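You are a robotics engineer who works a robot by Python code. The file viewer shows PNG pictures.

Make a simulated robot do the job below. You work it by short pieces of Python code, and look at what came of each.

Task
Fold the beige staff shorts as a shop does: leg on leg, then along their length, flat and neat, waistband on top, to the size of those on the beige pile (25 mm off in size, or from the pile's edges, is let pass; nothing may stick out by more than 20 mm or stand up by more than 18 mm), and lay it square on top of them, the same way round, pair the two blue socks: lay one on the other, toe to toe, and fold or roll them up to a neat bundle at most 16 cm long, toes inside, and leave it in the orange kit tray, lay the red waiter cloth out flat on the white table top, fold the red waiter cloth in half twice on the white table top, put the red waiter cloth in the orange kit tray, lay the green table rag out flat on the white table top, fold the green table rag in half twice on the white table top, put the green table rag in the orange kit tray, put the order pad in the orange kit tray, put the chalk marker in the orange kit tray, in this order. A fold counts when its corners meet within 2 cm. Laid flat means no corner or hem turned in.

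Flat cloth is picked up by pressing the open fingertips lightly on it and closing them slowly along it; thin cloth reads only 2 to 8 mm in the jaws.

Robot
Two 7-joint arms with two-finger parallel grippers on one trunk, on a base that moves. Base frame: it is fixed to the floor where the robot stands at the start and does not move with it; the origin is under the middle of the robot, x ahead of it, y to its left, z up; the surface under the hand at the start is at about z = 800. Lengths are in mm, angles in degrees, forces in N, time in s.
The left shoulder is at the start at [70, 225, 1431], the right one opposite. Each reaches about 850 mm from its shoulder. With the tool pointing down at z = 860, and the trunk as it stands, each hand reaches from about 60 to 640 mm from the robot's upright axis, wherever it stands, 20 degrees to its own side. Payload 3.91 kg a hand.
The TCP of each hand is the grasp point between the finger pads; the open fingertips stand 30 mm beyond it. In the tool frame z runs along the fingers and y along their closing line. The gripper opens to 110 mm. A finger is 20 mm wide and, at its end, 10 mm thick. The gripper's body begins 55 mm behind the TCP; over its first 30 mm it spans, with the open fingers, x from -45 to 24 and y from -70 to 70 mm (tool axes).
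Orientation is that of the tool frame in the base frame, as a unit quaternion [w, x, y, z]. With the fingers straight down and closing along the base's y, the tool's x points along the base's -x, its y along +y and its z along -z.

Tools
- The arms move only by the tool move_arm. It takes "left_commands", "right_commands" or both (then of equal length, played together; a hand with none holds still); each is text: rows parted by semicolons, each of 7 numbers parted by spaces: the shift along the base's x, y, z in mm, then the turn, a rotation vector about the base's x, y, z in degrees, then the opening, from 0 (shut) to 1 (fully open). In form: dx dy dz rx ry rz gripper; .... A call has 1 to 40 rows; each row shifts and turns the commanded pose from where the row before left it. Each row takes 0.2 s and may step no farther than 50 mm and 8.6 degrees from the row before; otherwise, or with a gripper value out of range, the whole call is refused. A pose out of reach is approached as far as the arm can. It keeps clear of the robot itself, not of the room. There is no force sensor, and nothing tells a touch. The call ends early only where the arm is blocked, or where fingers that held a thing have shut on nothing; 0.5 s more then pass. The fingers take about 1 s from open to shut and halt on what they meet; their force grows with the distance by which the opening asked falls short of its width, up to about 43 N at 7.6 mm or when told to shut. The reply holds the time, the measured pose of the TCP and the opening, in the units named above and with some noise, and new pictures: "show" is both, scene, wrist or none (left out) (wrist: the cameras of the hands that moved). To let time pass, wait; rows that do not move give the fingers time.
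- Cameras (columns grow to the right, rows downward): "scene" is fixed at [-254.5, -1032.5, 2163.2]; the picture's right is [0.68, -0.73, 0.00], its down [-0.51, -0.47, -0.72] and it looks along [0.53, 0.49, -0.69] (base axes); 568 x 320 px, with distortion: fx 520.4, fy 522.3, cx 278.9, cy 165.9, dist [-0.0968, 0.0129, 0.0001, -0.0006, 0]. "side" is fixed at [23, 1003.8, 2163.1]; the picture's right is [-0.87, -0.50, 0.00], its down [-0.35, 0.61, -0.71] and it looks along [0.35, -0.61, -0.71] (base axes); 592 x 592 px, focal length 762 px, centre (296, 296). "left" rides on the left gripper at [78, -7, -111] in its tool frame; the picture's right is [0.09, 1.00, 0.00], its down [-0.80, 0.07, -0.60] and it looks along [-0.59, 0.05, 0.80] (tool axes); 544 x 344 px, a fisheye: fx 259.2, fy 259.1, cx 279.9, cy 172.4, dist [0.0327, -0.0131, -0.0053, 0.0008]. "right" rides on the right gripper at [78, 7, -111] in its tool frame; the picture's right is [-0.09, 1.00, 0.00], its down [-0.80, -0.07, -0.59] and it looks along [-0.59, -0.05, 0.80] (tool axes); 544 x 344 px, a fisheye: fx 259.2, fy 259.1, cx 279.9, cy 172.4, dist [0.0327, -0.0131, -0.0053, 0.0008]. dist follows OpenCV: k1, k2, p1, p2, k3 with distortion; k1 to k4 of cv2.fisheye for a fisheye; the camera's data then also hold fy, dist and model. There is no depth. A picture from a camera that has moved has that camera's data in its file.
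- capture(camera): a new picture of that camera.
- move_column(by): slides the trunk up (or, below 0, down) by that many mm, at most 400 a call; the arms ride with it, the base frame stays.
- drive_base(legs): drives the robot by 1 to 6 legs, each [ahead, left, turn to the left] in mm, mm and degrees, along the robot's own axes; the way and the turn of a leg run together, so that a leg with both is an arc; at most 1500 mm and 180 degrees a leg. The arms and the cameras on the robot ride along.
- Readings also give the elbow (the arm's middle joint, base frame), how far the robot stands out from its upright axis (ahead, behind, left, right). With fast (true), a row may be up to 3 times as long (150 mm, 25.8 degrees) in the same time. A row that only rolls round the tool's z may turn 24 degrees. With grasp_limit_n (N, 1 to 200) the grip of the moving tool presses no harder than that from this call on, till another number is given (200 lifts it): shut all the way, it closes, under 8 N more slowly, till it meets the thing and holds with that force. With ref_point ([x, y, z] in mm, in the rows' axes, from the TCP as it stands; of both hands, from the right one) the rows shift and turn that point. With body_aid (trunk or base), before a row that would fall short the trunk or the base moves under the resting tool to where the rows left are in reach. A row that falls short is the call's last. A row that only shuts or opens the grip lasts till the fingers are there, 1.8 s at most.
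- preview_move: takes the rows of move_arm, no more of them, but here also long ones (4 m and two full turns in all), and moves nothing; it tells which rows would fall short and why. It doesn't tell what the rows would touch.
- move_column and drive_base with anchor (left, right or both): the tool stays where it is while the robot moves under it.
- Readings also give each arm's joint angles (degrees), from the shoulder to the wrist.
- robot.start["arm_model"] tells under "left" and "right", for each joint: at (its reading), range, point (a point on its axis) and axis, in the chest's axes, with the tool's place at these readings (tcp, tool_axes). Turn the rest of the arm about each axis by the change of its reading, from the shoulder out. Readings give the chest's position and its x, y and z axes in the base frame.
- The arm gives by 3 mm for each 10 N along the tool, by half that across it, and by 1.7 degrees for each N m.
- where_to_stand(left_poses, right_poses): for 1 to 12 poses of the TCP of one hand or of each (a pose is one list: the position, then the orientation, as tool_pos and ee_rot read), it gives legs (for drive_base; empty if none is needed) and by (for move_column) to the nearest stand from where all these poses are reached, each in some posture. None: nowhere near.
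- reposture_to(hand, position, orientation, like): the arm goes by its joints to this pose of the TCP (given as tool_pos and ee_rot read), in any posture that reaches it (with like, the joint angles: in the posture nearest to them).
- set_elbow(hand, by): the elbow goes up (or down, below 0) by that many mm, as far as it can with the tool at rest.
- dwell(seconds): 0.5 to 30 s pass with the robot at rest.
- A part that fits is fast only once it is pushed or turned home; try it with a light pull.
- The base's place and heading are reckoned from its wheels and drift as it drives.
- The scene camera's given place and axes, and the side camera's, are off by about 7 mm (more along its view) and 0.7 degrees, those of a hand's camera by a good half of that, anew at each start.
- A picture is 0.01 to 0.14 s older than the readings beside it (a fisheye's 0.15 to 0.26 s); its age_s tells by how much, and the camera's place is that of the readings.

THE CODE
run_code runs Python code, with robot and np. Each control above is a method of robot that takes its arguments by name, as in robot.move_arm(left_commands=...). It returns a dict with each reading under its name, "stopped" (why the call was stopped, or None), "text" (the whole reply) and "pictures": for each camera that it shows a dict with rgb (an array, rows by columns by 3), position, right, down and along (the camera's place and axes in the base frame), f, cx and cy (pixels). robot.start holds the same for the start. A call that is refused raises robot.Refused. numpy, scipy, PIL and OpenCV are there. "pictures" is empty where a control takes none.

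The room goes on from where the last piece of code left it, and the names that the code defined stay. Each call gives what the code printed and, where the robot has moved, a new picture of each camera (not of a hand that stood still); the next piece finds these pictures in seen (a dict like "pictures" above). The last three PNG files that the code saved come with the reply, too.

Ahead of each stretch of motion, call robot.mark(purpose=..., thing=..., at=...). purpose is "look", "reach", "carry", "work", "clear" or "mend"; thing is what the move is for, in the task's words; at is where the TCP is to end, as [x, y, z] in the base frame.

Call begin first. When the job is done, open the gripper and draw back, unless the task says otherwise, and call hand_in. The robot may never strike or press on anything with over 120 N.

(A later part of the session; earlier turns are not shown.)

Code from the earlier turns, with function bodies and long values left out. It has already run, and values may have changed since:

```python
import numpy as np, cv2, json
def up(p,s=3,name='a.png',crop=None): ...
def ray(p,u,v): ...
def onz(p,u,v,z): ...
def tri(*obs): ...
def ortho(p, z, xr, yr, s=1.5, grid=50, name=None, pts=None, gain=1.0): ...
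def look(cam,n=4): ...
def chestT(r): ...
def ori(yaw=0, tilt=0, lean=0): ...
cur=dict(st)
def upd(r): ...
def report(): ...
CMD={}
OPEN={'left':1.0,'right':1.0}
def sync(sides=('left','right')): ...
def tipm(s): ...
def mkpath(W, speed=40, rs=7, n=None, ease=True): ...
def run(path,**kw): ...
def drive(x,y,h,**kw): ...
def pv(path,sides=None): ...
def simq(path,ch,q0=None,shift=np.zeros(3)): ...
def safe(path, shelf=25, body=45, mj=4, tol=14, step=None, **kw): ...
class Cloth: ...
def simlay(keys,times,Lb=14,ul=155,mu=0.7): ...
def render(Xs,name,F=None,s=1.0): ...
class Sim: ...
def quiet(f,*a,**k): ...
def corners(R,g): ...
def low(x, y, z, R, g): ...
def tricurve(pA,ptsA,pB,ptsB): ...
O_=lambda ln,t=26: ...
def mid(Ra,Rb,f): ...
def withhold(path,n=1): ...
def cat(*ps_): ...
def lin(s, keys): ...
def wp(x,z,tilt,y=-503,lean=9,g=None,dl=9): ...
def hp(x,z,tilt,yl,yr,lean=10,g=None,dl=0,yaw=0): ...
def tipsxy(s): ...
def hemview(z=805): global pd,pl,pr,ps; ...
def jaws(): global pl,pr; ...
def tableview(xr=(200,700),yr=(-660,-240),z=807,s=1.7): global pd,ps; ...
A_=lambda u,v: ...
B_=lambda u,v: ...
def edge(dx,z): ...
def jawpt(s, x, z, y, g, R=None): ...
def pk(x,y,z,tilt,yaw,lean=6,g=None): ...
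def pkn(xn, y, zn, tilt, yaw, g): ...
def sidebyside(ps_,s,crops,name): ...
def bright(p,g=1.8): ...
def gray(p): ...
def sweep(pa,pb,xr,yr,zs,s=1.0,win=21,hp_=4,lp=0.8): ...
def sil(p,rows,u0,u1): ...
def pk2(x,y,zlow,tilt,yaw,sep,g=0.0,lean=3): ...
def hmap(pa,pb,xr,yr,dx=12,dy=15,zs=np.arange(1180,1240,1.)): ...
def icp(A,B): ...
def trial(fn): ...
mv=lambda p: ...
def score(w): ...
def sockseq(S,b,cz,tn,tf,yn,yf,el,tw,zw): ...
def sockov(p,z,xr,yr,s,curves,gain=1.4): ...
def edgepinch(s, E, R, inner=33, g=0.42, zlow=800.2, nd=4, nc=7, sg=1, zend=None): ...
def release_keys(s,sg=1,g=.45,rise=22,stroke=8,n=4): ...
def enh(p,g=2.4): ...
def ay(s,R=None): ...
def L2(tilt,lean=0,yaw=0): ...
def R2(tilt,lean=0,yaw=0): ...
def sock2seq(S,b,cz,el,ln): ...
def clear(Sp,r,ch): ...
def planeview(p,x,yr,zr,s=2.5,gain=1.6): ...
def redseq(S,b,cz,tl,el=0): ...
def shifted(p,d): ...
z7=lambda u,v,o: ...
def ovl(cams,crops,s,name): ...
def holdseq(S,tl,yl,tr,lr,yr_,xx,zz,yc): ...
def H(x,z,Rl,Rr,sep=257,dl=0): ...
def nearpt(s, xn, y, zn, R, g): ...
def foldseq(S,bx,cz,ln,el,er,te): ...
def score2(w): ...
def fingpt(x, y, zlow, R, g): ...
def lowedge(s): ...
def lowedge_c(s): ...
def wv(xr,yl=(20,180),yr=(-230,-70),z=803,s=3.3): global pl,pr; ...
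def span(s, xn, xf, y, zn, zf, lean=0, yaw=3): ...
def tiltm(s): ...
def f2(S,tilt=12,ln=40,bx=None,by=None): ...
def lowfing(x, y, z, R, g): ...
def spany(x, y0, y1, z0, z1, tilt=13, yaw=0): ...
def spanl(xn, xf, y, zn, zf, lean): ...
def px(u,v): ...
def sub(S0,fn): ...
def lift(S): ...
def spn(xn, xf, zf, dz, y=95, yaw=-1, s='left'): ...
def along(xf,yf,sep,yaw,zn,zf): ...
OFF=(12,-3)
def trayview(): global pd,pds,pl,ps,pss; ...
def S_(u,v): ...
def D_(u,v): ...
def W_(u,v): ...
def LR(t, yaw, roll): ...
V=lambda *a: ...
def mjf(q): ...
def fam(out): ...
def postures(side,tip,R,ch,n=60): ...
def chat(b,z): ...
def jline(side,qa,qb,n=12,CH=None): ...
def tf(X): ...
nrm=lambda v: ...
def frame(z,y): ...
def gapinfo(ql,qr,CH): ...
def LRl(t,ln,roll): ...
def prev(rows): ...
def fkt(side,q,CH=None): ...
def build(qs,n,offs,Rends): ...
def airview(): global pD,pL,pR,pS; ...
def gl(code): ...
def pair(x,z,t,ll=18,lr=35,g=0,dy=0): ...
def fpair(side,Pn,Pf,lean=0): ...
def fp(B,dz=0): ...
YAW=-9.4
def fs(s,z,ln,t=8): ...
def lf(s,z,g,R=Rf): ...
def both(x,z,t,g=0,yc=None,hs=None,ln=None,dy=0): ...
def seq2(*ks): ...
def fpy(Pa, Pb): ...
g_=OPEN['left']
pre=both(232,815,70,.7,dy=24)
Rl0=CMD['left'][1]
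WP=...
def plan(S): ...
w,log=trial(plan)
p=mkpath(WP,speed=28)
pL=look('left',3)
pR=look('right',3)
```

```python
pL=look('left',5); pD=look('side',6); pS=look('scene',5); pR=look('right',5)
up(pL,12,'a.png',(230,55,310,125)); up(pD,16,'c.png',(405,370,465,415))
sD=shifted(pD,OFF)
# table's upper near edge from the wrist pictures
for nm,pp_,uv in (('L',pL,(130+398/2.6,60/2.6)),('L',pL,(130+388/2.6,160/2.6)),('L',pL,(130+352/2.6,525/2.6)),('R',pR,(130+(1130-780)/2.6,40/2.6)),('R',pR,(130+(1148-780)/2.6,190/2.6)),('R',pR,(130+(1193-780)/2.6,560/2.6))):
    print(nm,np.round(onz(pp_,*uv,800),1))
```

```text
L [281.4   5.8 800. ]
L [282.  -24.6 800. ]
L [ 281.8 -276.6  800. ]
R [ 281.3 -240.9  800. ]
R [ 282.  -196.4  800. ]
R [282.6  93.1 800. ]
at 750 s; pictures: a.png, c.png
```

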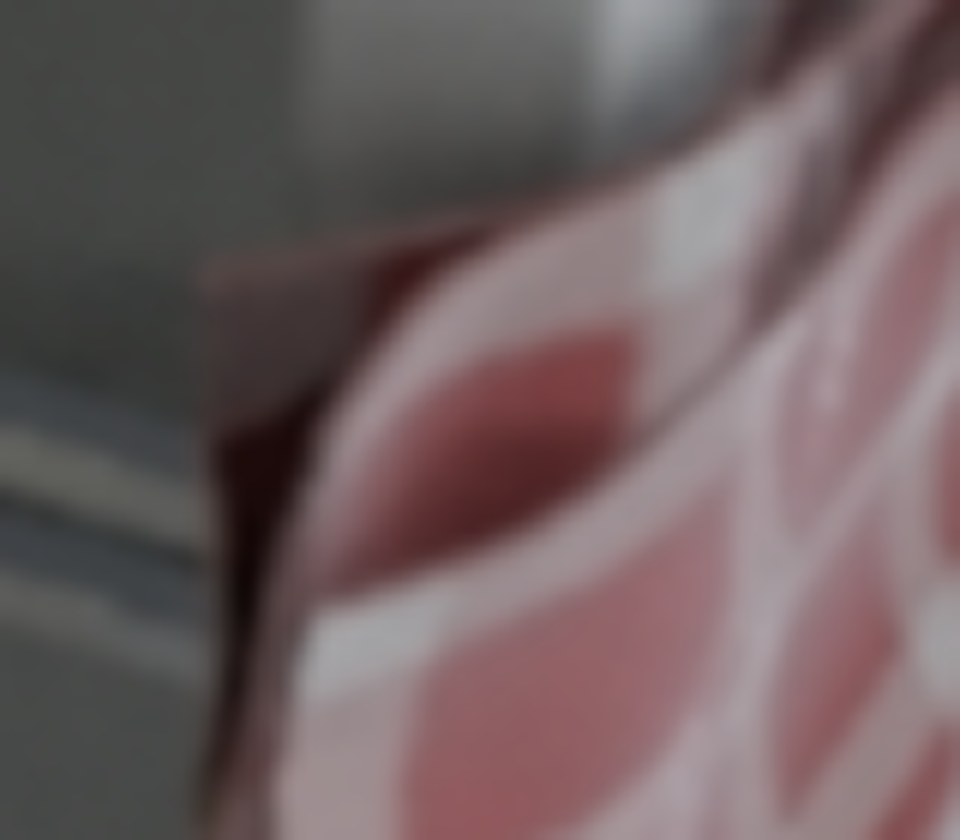

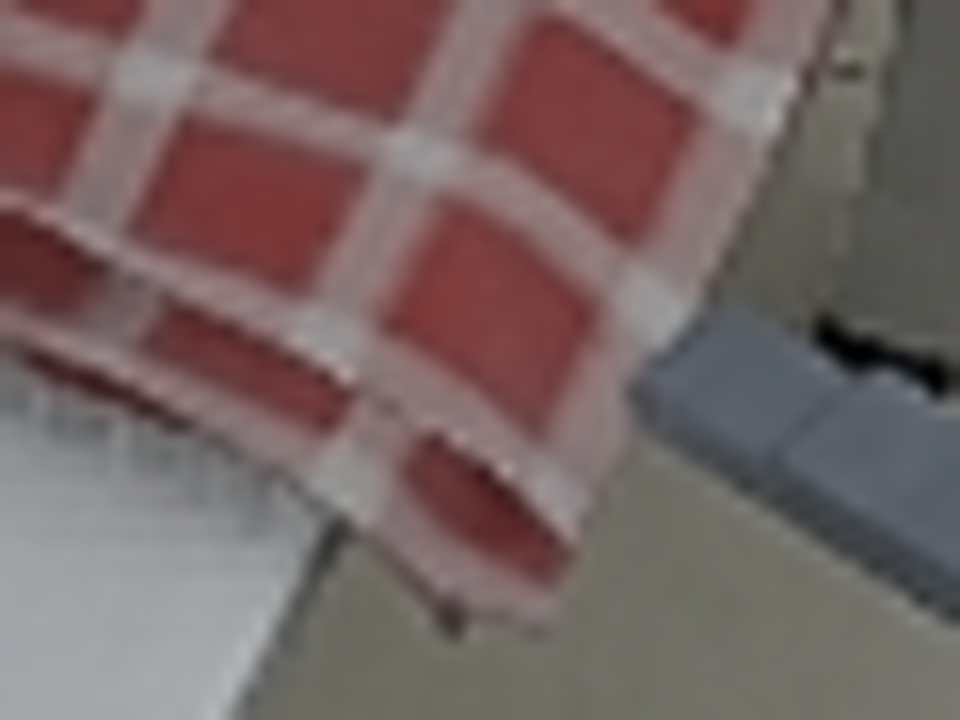

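```python
print('ply1',tri((pL,247.1,77.3),(sD,433.3,409.7)))
print('ply4',tri((pL,255.7,106.7),(sD,441.1,403.8)))
print('ply3',tri((pL,258,90),(sD,438.8,409.4)))
print('edge in side',np.round(onz(sD,405+335/16,370+535/16,800),1))
for x_ in (262,270,278):
    r_=ray(pL,247.1,77.3); o_=pL['position']; d_=r_ if np.ndim(r_)==1 else r_[1]
    t__=(x_-o_[0])/d_[0]; print(x_,np.round(o_+t__*d_,1))
up(pR,8,'a.png',(240,70,330,200))
```

```text
ply1 (array([269.4, -35.8, 782. ]), [0.1, 0.1])
ply4 (array([258.6, -50.4, 793.7]), [0.0, 0.0])
ply3 (array([256.9, -32. , 795.9]), [0.1, 0.1])
edge in side [287. -30. 800.]
262 [262.  -28.7 785.7]
270 [270.  -36.5 781.7]
278 [278.  -44.2 777.7]
at 750 s; pictures: a.png
```

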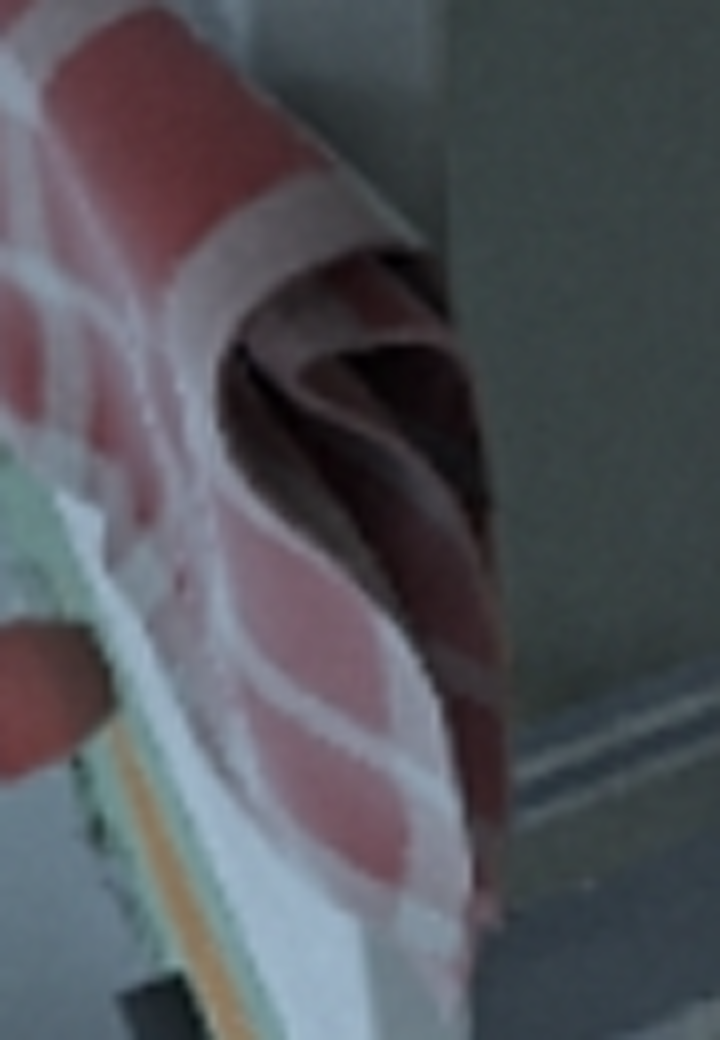

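```python
def lin2(*ks):
    return {s:lin(s,[k[0][s]+(k[1],) for k in ks])[s] for s in ('left','right')}
p=lin2((both(255,803,71,.7,dy=16),2),(both(293,802,71,.7),3))
print(simq(p,chestT(cur)),str(pv(p))[:100])
r=run(p)
pL=look('left',3); pR=look('right',3)
sidebyside([pL,pR],2.6,[(130,0,430,220),(130,0,430,220)],'b.png')
```

```text
{'left': ([430, 51, 634, 99], 15, 0, [24, 43, -112, 89, 63, -9, -32]), 'right': ([430, 51, 634, 99], 34, 0, [-1, 29, -75, 88, 45, -1, -55])} every row is in reach
left tip [293.5 -58.9 802.2] err [0.5 1.2 0.1] w 76.2 q [23, 44, -111, 90, 63, -8, -33]
right tip [ 293.5 -163.1  801.9] err [ 0.5 -0.1 -0.1] w 77.3 q [-2, 29, -75, 89, 45, -1, -56]
at 752 s; pictures: scene, right, left, side, b.png
```

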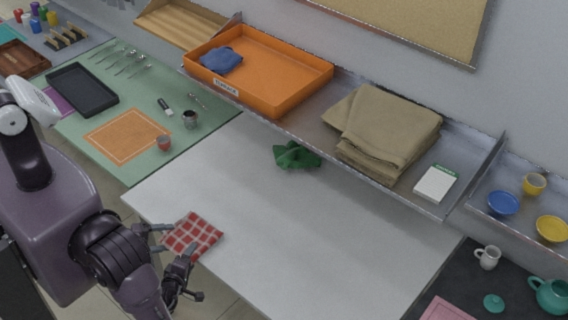

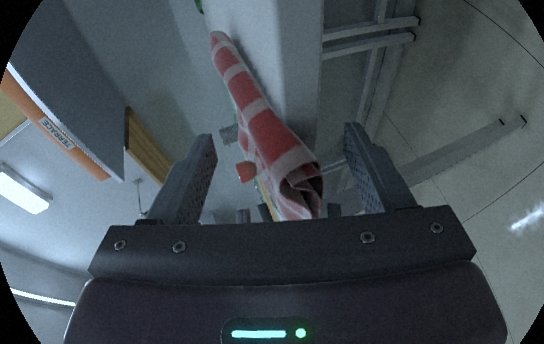

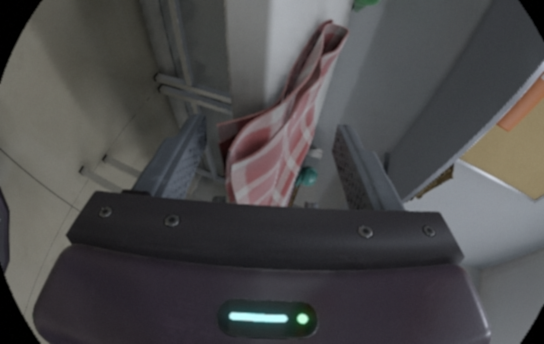

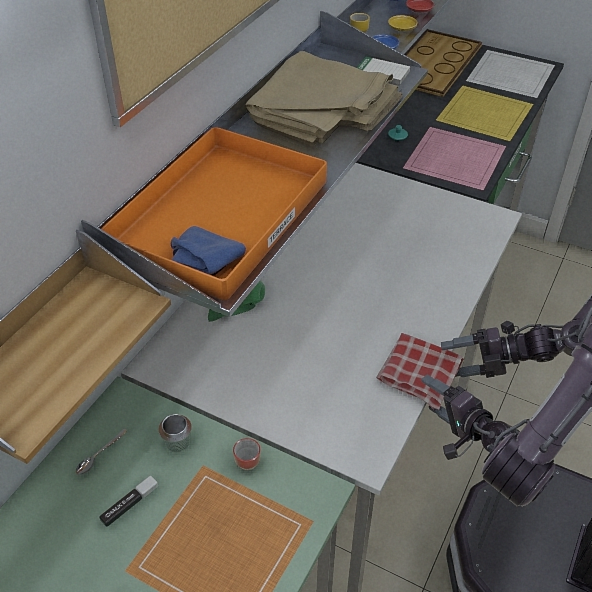

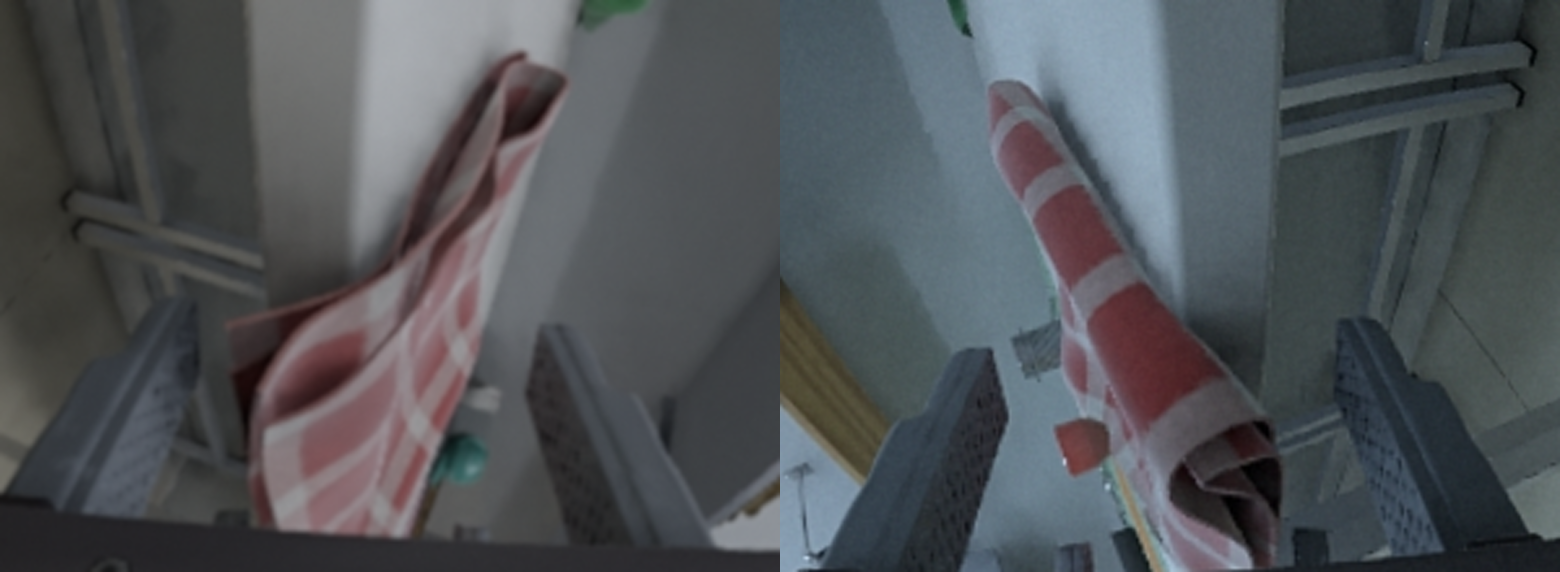

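```python
p=lin2((both(288.3,802,71,.4),2),(both(283.6,802,71,.2),2),(both(279,802,71,0),2))
r=run(p)
print(cur['left_grip_width'],cur['right_grip_width'])
pL=look('left',3); pR=look('right',3)
sidebyside([pL,pR],3.6,[(170,0,380,200),(170,0,380,200)],'b.png')
```

```text
left tip [280.1 -58.7 804.7] err [0.9 1.3 2.2] w 4.2 q [21, 43, -111, 90, 66, -7, -35]
right tip [ 280.3 -163.4  803.5] err [ 1.2 -0.4  1.3] w 5.0 q [-3, 29, -76, 89, 47, 0, -57]
4.2 5.0
at 754 s; pictures: scene, right, left, side, b.png
```

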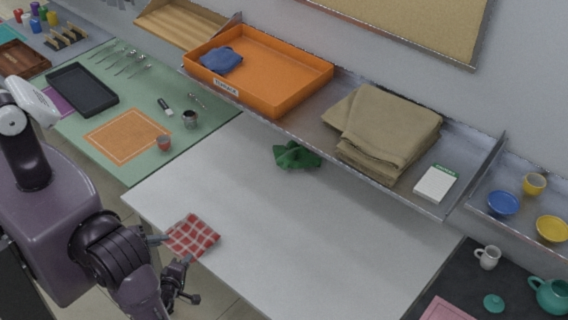

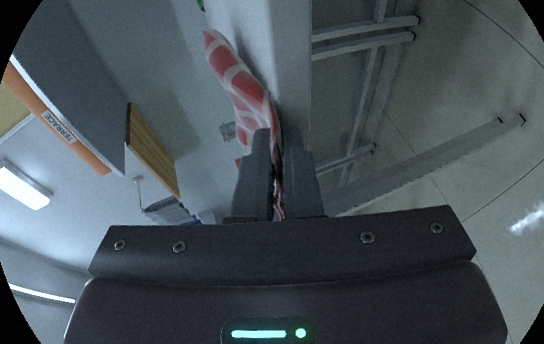

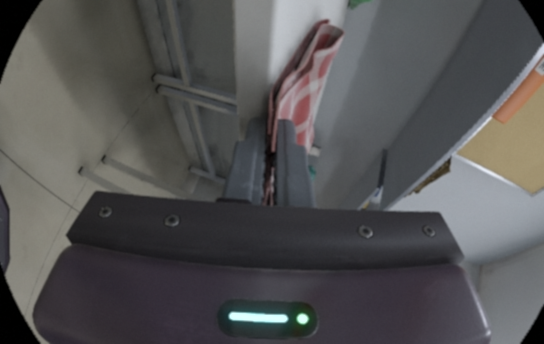

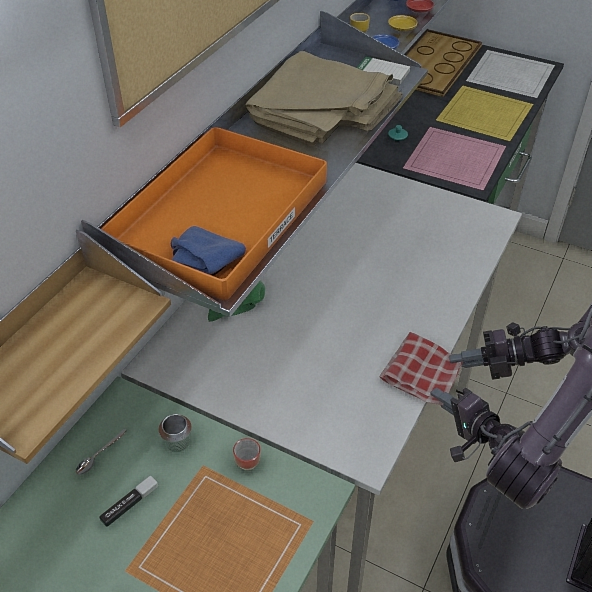

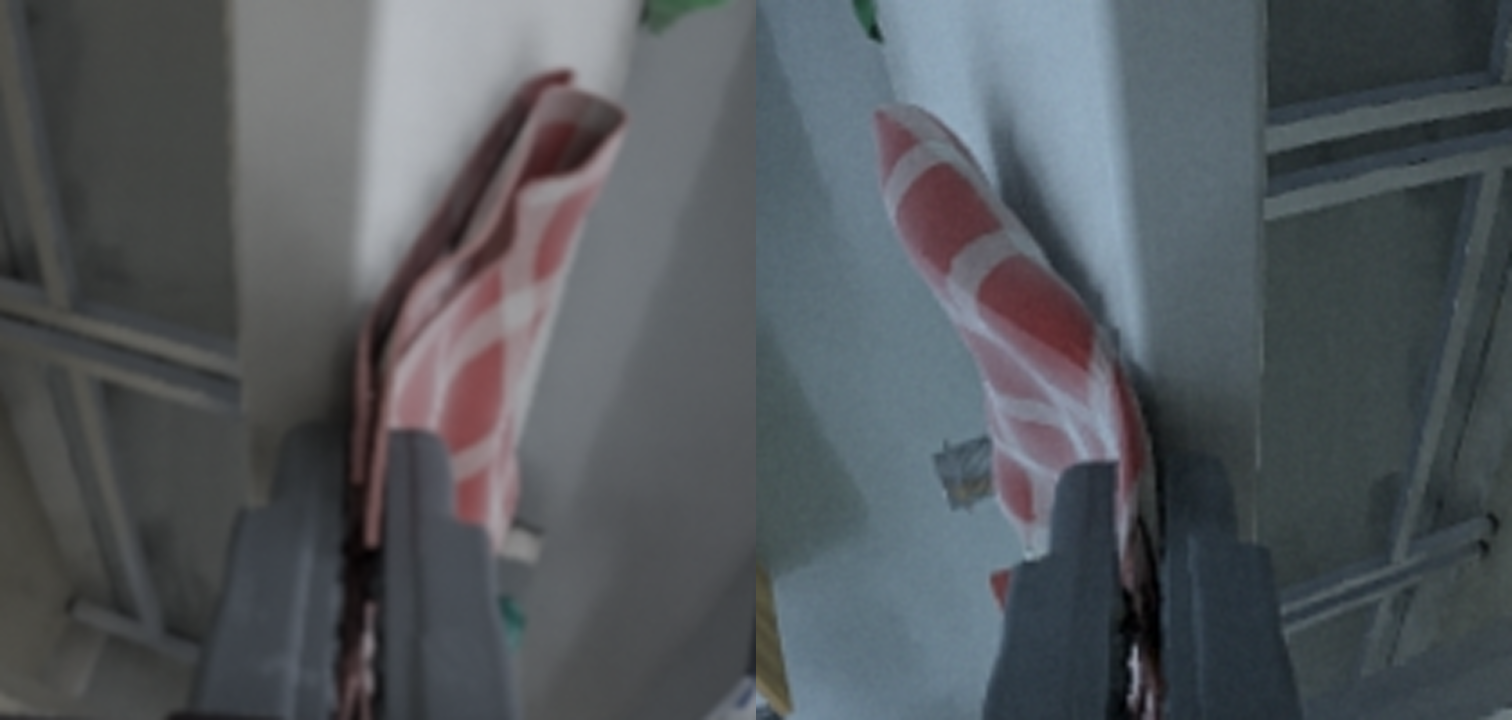

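```python
YC=-111.5; HS=52.2
WLf=seq2(both(286,835,64),both(325,905,46),both(360,1020,36),both(430,1200,34))
p=mkpath(WLf,speed=26); print(simq(p,chestT(cur))); s_=str(pv(p)); print(s_[:300])
if 'every row' in s_:
    robot.mark(purpose='carry',thing='red waiter cloth',at=[682,-38,1200])
    r=safe(p,mj=-3,tol=50,body=30); report(); print(cur['left_grip_width'],cur['right_grip_width']); airview()
```

```text
{'left': ([198, 69, 458, 99], 12, 0, [92, 57, -71, 119, -70, -5, 55]), 'right': ([198, 69, 458, 77], 0, 0, [81, 33, -57, 112, -84, -21, 62])}
every row is in reach
left tip [ 430.1  -57.8 1200.1] err [-0.2  1.4 -0.1] w 4.2 q [94, 58, -72, 121, -68, -5, 56]
right tip [ 430.4 -163.7 1200.2] err [ 0.2 -0.   0.1] w 4.8 q [86, 36, -63, 114, -80, -18, 65]
left shelf,table,wall,body [205, 99, 464, 99] elbow [143.0, 305.9, 1338.0]
right shelf,table,wall,body [204, 99, 463, 99] elbow [230.0, -549.0, 1311.0]
arms 102
4.2 4.8
[(136, 85, 266, 205), (331, 185, 461, 305)]
at 759 s; pictures: scene, right, left, side, a.png, b.png
```

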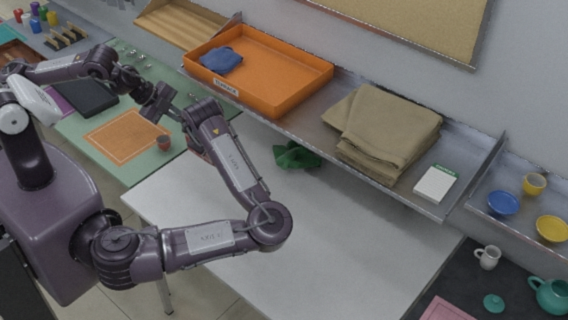

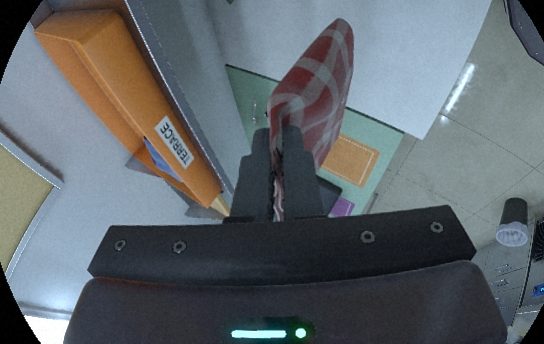

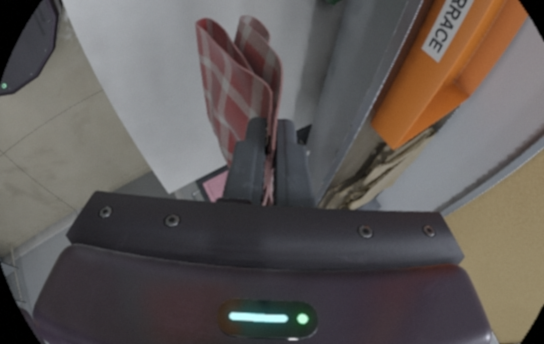

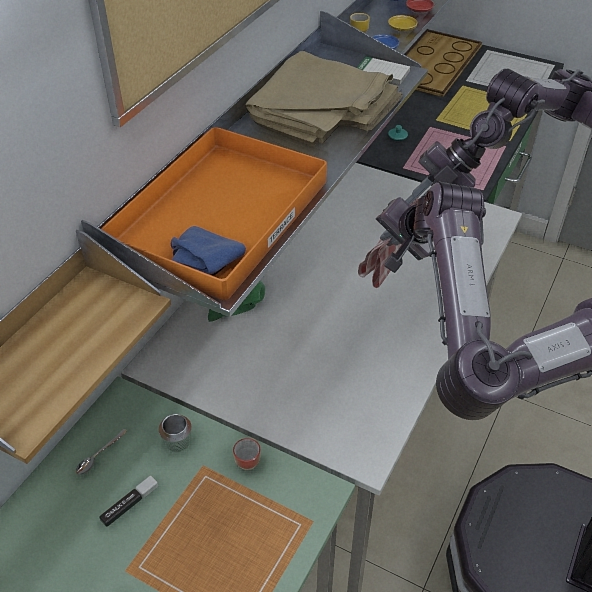

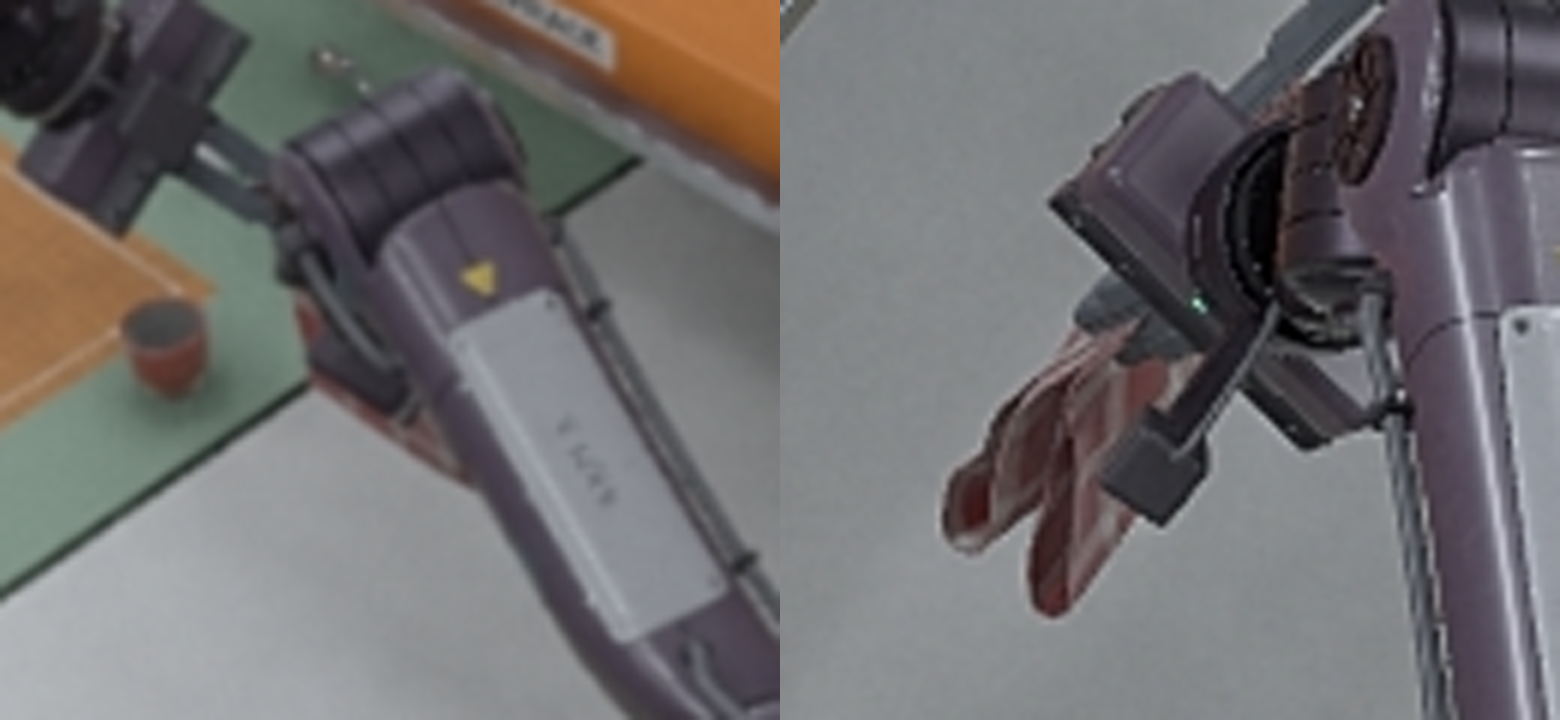

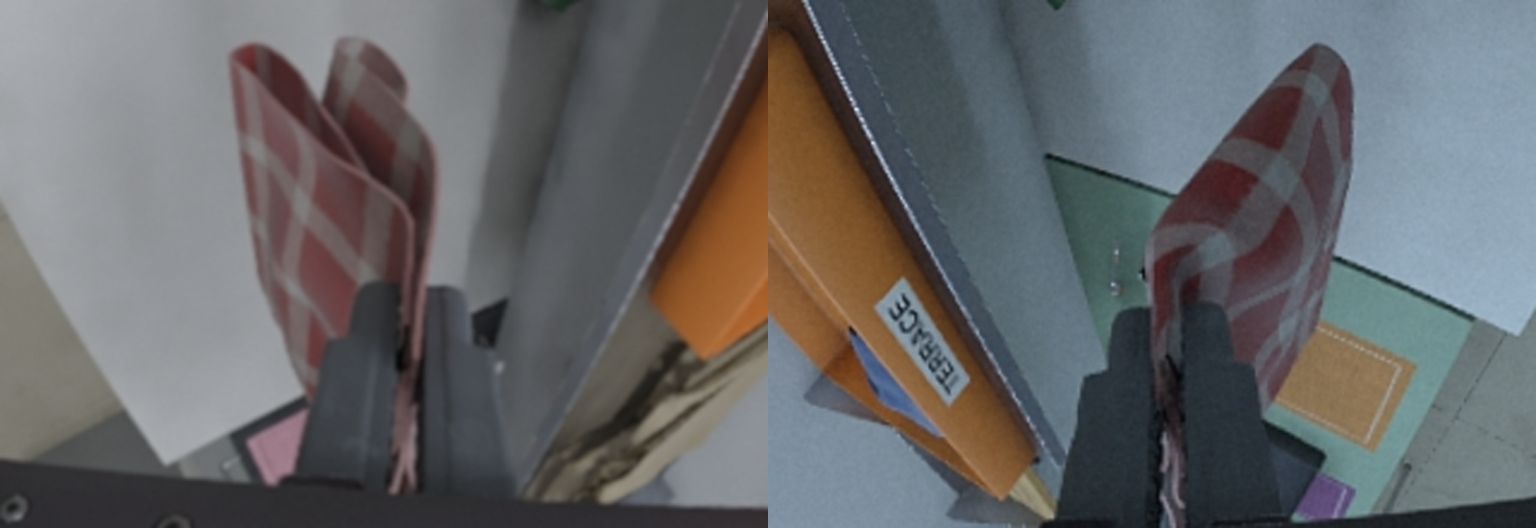

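```python
upd(robot.move_column(by=120)); sync()
def plan(S):
    S.arms(seq2(both(560,1368,28)),'fwd')
    S.drive(88,-106)
    S.arms(seq2(both(800,1350,23,yc=-104),both(824,1303,20,yc=-104)),'over')
    S.arms(seq2(both(775,1245,17,yc=-104),both(725,1200,17,yc=-104),both(684,1174,19,yc=-104)),'drape')
YC=-111.5
W=seq2(both(560,1368,28,yc=-168))
def plan(S):
    S.arms(W,'fwd')
    S.drive(88,-106)
    S.arms(seq2(both(800,1350,23,yc=-104),both(824,1303,20,yc=-104)),'over')
    S.arms(seq2(both(775,1245,17,yc=-104),both(725,1200,17,yc=-104),both(684,1174,19,yc=-104)),'drape')
w,log=trial(plan); print(w)
for l in log: print(l)
p=mkpath(W,speed=26); s_=str(pv(p)); print(s_[:200])
if 'every row' in s_ and w['err']<3:
    r=safe(p,mj=-3,tol=50)
    drive(88,-106,0); sync(); report(); print(np.round(tipm('left')),np.round(tipm('right')))
    pR=look('right',3); pL=look('left',3)
    ortho(pR,1158,(600,950),(-260,60),2.6,25,'a.png'); sidebyside([pL,pR],1.5,[(0,0,544,260),(0,0,544,260)],'b.png')
```

```text
{'shelf': 12, 'table': 99, 'body': 99, 'mj': 3, 'err': 0, 'gap': 97}
('fwd', {'left': ([217, 99, 316, 99], 10, 0, [102, 29, -78, 74, -74, 4, 42]), 'right': ([220, 99, 316, 99], 3, 0, [95, 28, -65, 73, -81, -4, 38])}, 106)
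('drive', {'left': ([184, 99, 129, 99], 10, 0, [102, 29, -78, 74, -74, 4, 42]), 'right': ([187, 99, 132, 99], 3, 0, [95, 28, -65, 73, -81, -4, 38])}, 106)
('over', {'left': ([167, 99, 35, 99], 9, 0, [102, 3, -92, 23, -73, 23, 21]), 'right': ([137, 99, 35, 99], 3, 0, [100, 3, -79, 18, -78, 11, 14])}, 97)
('drape', {'left': ([12, 99, 45, 99], 10, 0, [79, 36, -76, 88, -66, -6, 43]), 'right': ([12, 99, 45, 99], 5, 0, [70, 35, -63, 87, -73, -12, 39])}, 107)
every row is in reach
left tip [ 560.  -115.9 1368. ] err [ 0.2  0.  -0. ] w 4.2 q [105, 30, -81, 77, -72, 6, 45]
right tip [ 560.1 -219.6 1368.7] err [0.1 0.6 0.6] w 4.8 q [105, 32, -81, 79, -72, 6, 45]
left [728.1, -47.9, 1391.2] w 4.2 q [104.8, 30.2, -80.9, 77.2, -71.8, 6.3, 44.7]
right [726.2, -176.9, 1391.9] w 4.8 q [105.1, 31.8, -81.2, 78.4, -71.9, 6.2, 44.8]
base [81.1, -101.2, -0.4] chest [91.1, -101.7, 1439.8] t 767.4
left shelf,table,wall,body [192, 99, 139, 99] elbow [414.0, 254.0, 1512.0]
right shelf,table,wall,body [192, 99, 142, 99] elbow [404.0, -471.0, 1512.0]
arms 100
[ 741.  -61. 1367.] [ 739. -164. 1368.]
at 769 s; pictures: scene, right, left, side, a.png, b.png
```

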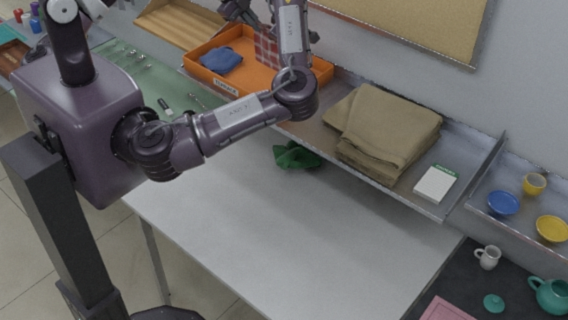

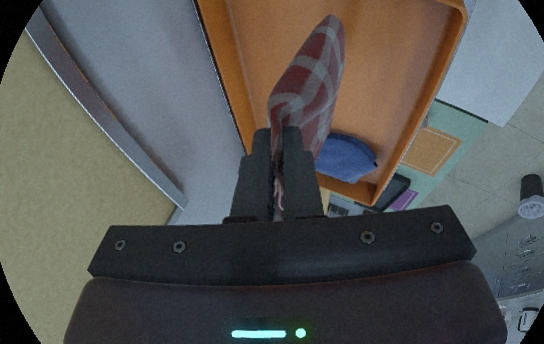

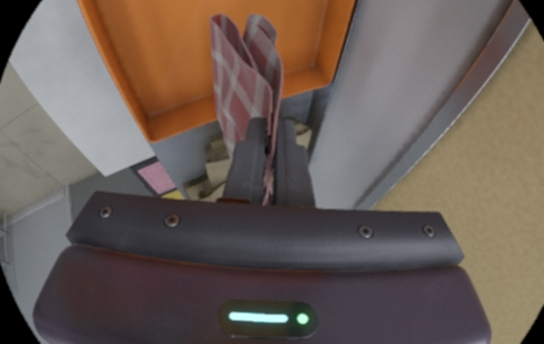

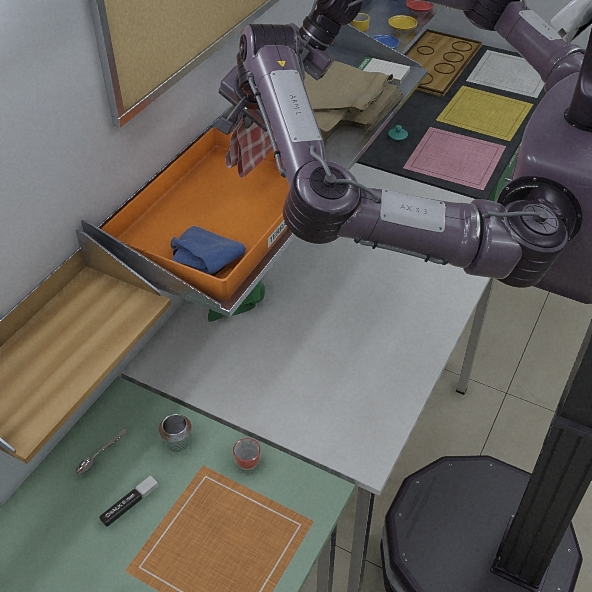

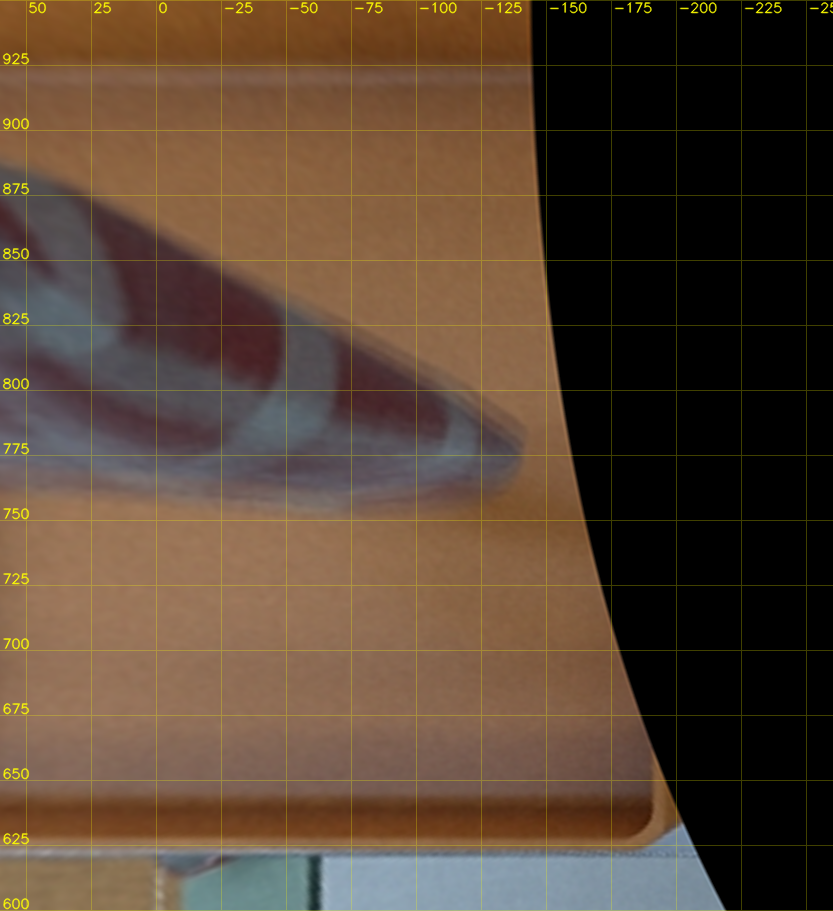

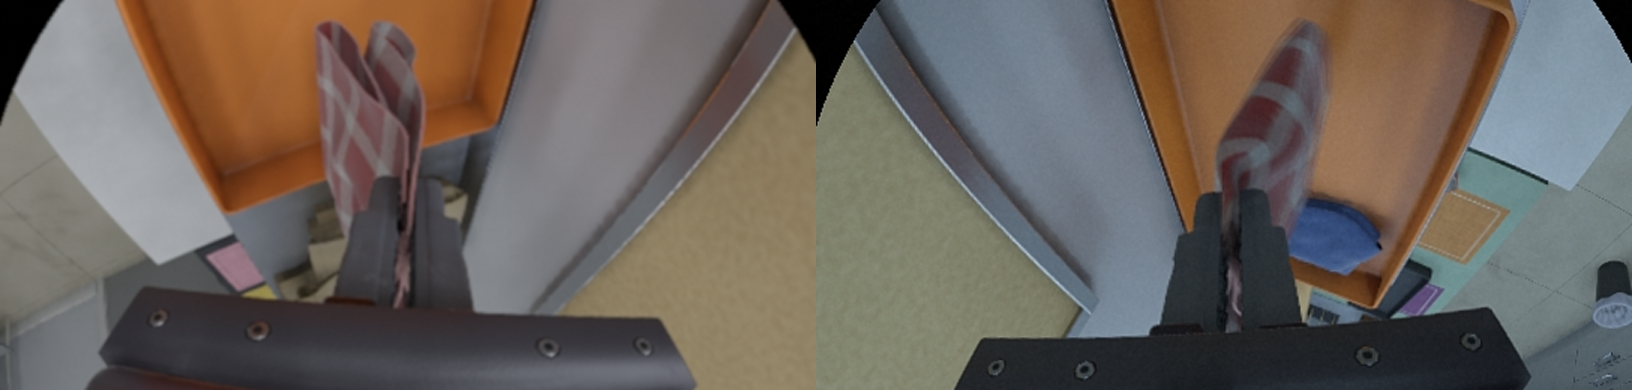

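```python
pL=look('left',3)
for uv in ((222/1.5,178/1.5),(472/1.5,103/1.5)): print('floor corner',np.round(onz(pL,*uv,1158)))
for uv in ((228/1.5,208/1.5),(497/1.5,120/1.5)): print('rim corner',np.round(onz(pL,*uv,1211)))
YT=-102
W=seq2(both(795,1345,23,yc=YT),both(820,1300,20,yc=YT),both(800,1268,18,yc=YT),both(765,1236,17,yc=YT))
p=mkpath(W,speed=16); print(simq(p,chestT(cur))); s_=str(pv(p)); print(s_[:200])
```

```text
floor corner [ 638. -226. 1158.]
floor corner [ 927. -231. 1158.]
rim corner [ 641. -212. 1211.]
rim corner [ 922. -211. 1211.]
{'left': ([86, 99, 40, 99], 11, 0, [94, 23, -86, 60, -68, 10, 36]), 'right': ([72, 99, 40, 99], 12, 0, [94, 22, -86, 59, -68, 11, 36])}
every row is in reach
at 769 s; pictures: scene, side
```

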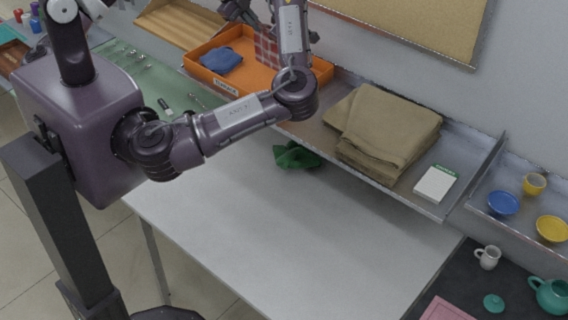

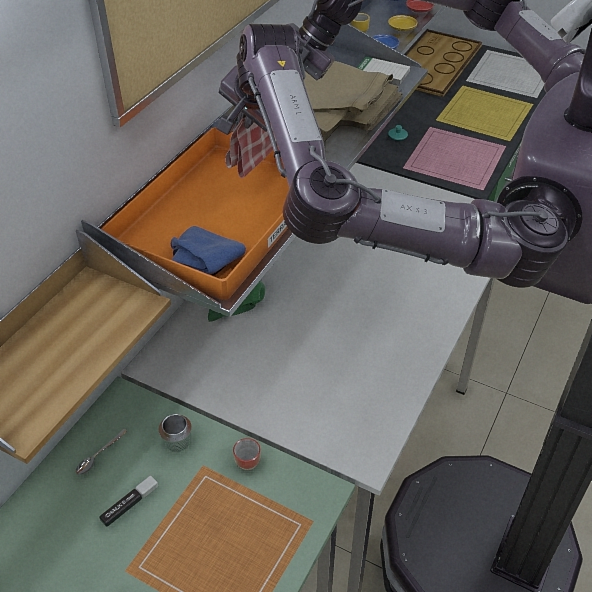

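```python
pD=look('side',6); pS=look('scene',6); pL=look('left',5); pR=look('right',5)
sidebyside([pD,pS],12,[(200,115,250,165),(295,55,345,105)],'a.png')
sidebyside([pL,pL],10,[(290,45,350,105),(125,90,185,150)],'b.png')
```

```text
at 769 s; pictures: a.png, b.png
```

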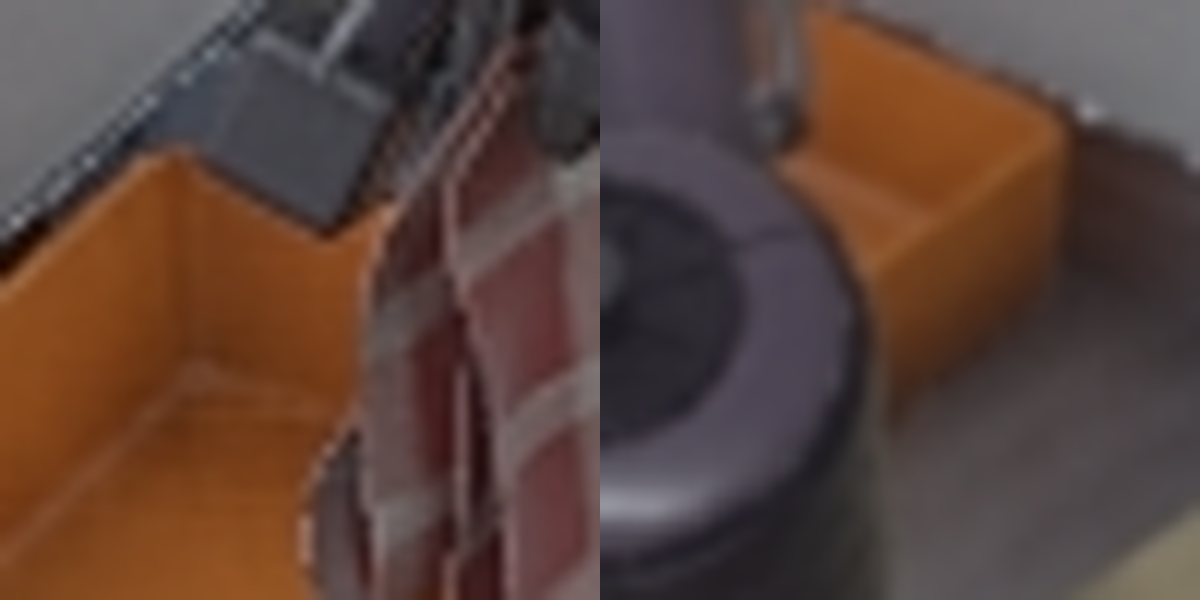

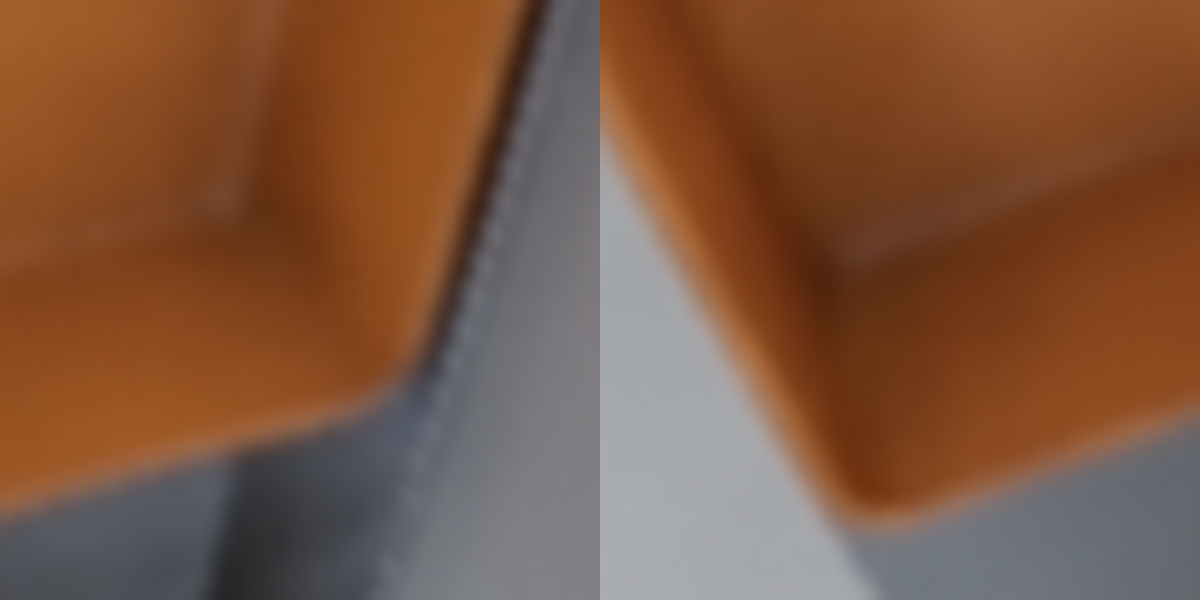

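```python
sD=shifted(pD,OFF); sS=shifted(pS,OFF)
print('rim far right',tri((sD,200+178/12,115+150/12),(sS,295+(1065-600)/12,55+125/12),(pL,290+410/10,45+385/10)))
print('rim (side+scene)',tri((sD,200+178/12,115+150/12),(sS,295+(1065-600)/12,55+125/12)))
print('floor far right',tri((sD,200+195/12,115+375/12),(pL,290+222/10,45+208/10)))
for z in (1158,1165,1172,1179):
    print(z,'side',np.round(onz(sD,200+195/12,115+375/12,z)),'wrist',np.round(onz(pL,290+222/10,45+208/10,z)),'scene far wall base',np.round(onz(sS,295+(930-600)/12,55+218/12,z)))
print('outer base (scene)',[np.round(onz(sS,295+(1052-600)/12,55+275/12,z)) for z in (1152,1160,1168)])
```

```text
rim far right (array([ 919.7, -205.2, 1213.9]), [7.8, 0.5, 7.8])
rim (side+scene) (array([ 924.1, -201.1, 1209. ]), [1.3, 1.3])
floor far right (array([ 994.3, -306.4, 1070.3]), [6.3, 6.3])
1158 side [ 924. -201. 1158.] wrist [ 920. -222. 1158.] scene far wall base [ 927. -156. 1158.]
1165 side [ 918. -192. 1165.] wrist [ 915. -216. 1165.] scene far wall base [ 919. -162. 1165.]
1172 side [ 911. -184. 1172.] wrist [ 909. -209. 1172.] scene far wall base [ 911. -169. 1172.]
1179 side [ 905. -176. 1179.] wrist [ 904. -202. 1179.] scene far wall base [ 903. -175. 1179.]
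outer base (scene) [array([ 936., -193., 1152.]), array([ 927., -200., 1160.]), array([ 917., -206., 1168.])]
at 769 s; pictures: none, as the robot has not moved
```

```python
YT=-106
W=seq2(both(795,1348,23,yc=YT),both(820,1305,20,yc=YT),both(800,1272,18,yc=YT),both(765,1240,17,yc=YT))
p=mkpath(W,speed=16)
r=safe(p,mj=-3,tol=50); report()
pL=look('left',3); pR=look('right',3)
sidebyside([pL,pR],2.2,[(80,0,440,220),(110,0,470,220)],'b.png')
```

```text
left tip [ 764.   -53.7 1240.9] err [-1.   0.   0.9] w 4.2 q [94, 24, -84, 61, -70, 9, 37]
right tip [ 762.9 -159.  1241.1] err [-2.3 -0.7  1.1] w 4.8 q [94, 23, -84, 62, -69, 9, 36]
left shelf,table,wall,body [91, 99, 94, 99] elbow [437.0, 222.0, 1461.0]
right shelf,table,wall,body [79, 99, 96, 99] elbow [431.0, -431.0, 1461.0]
arms 100
at 773 s; pictures: scene, right, left, side, b.png
```

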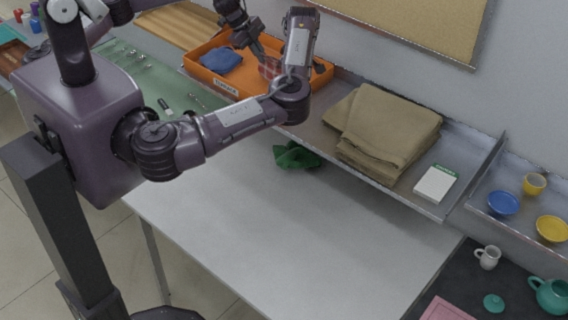

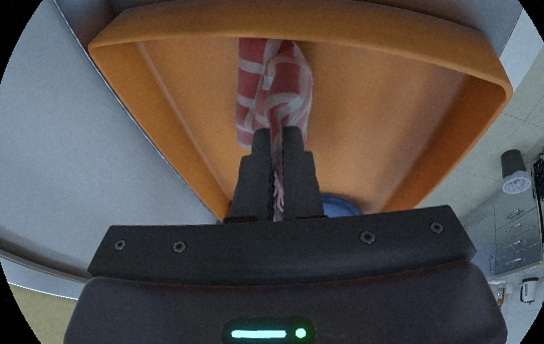

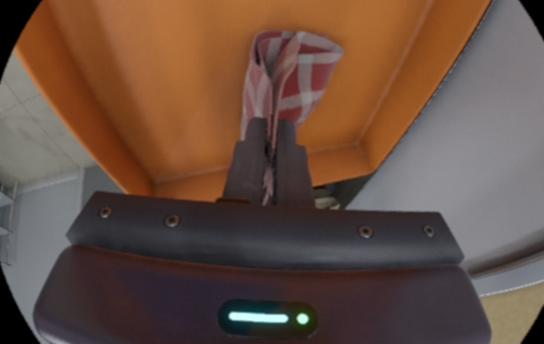

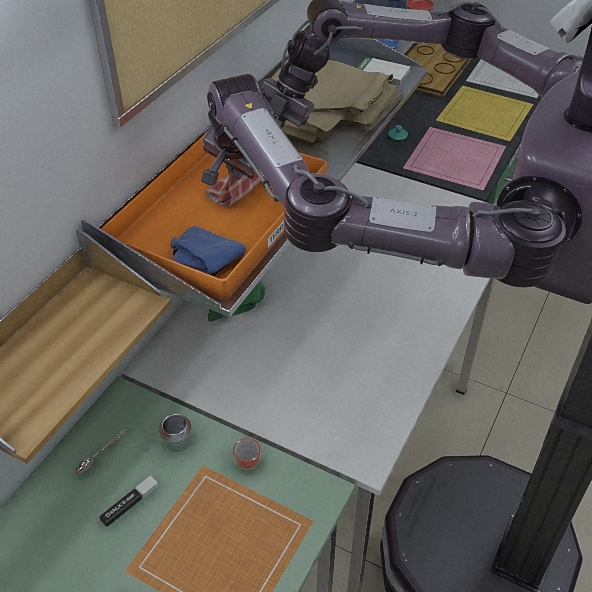

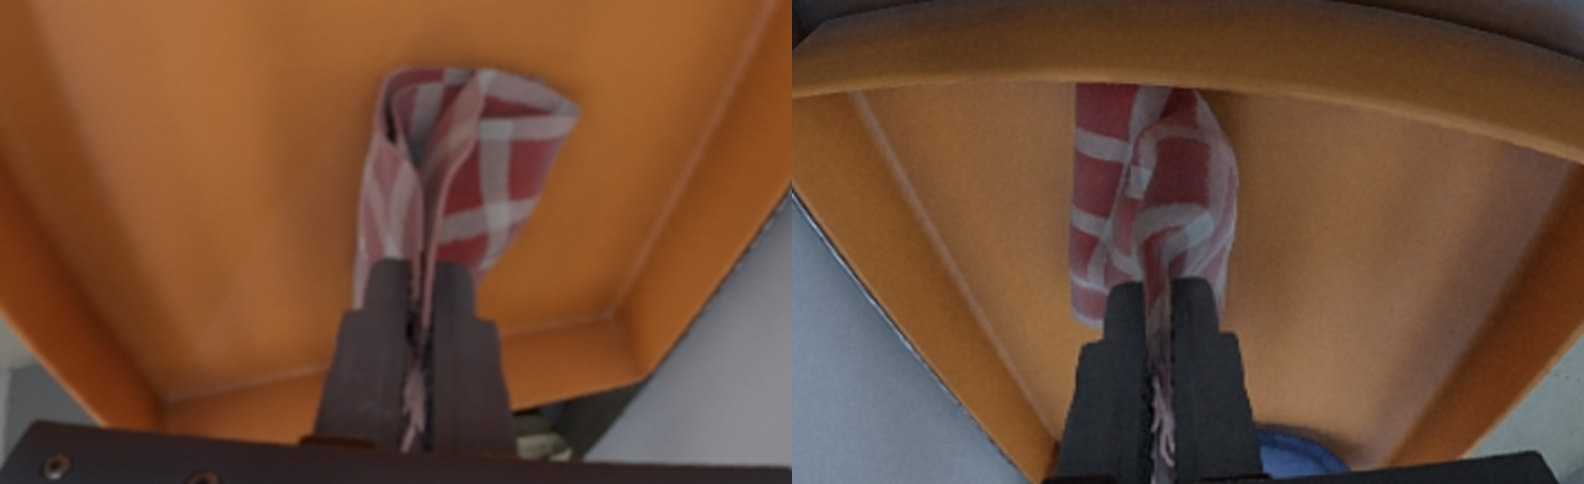

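```python
W=seq2(both(725,1208,17,yc=YT),both(688,1182,19,yc=YT))
p=mkpath(W,speed=13); print(simq(p,chestT(cur)))
r=safe(p,mj=-3,tol=50,shelf=12); report()
pL=look('left',3); pR=look('right',3)
sidebyside([pL,pR],2.2,[(80,0,480,220),(70,0,470,220)],'b.png')
```

```text
{'left': ([19, 99, 94, 99], 15, 0, [85, 36, -83, 88, -63, -2, 46]), 'right': ([18, 99, 94, 99], 15, 0, [85, 36, -83, 87, -63, -1, 44])}
left tip [ 687.6  -54.1 1184.7] err [-0.6 -0.3  2.6] w 4.4 q [85, 37, -84, 90, -62, -2, 47]
right tip [ 685.3 -158.1 1183.4] err [-2.8 -0.   1.3] w 5.2 q [86, 37, -84, 90, -62, -2, 46]
left shelf,table,wall,body [23, 99, 176, 99] elbow [405.0, 287.0, 1422.0]
right shelf,table,wall,body [22, 99, 177, 99] elbow [399.0, -495.0, 1422.0]
arms 100
at 775 s; pictures: scene, right, left, side, b.png
```

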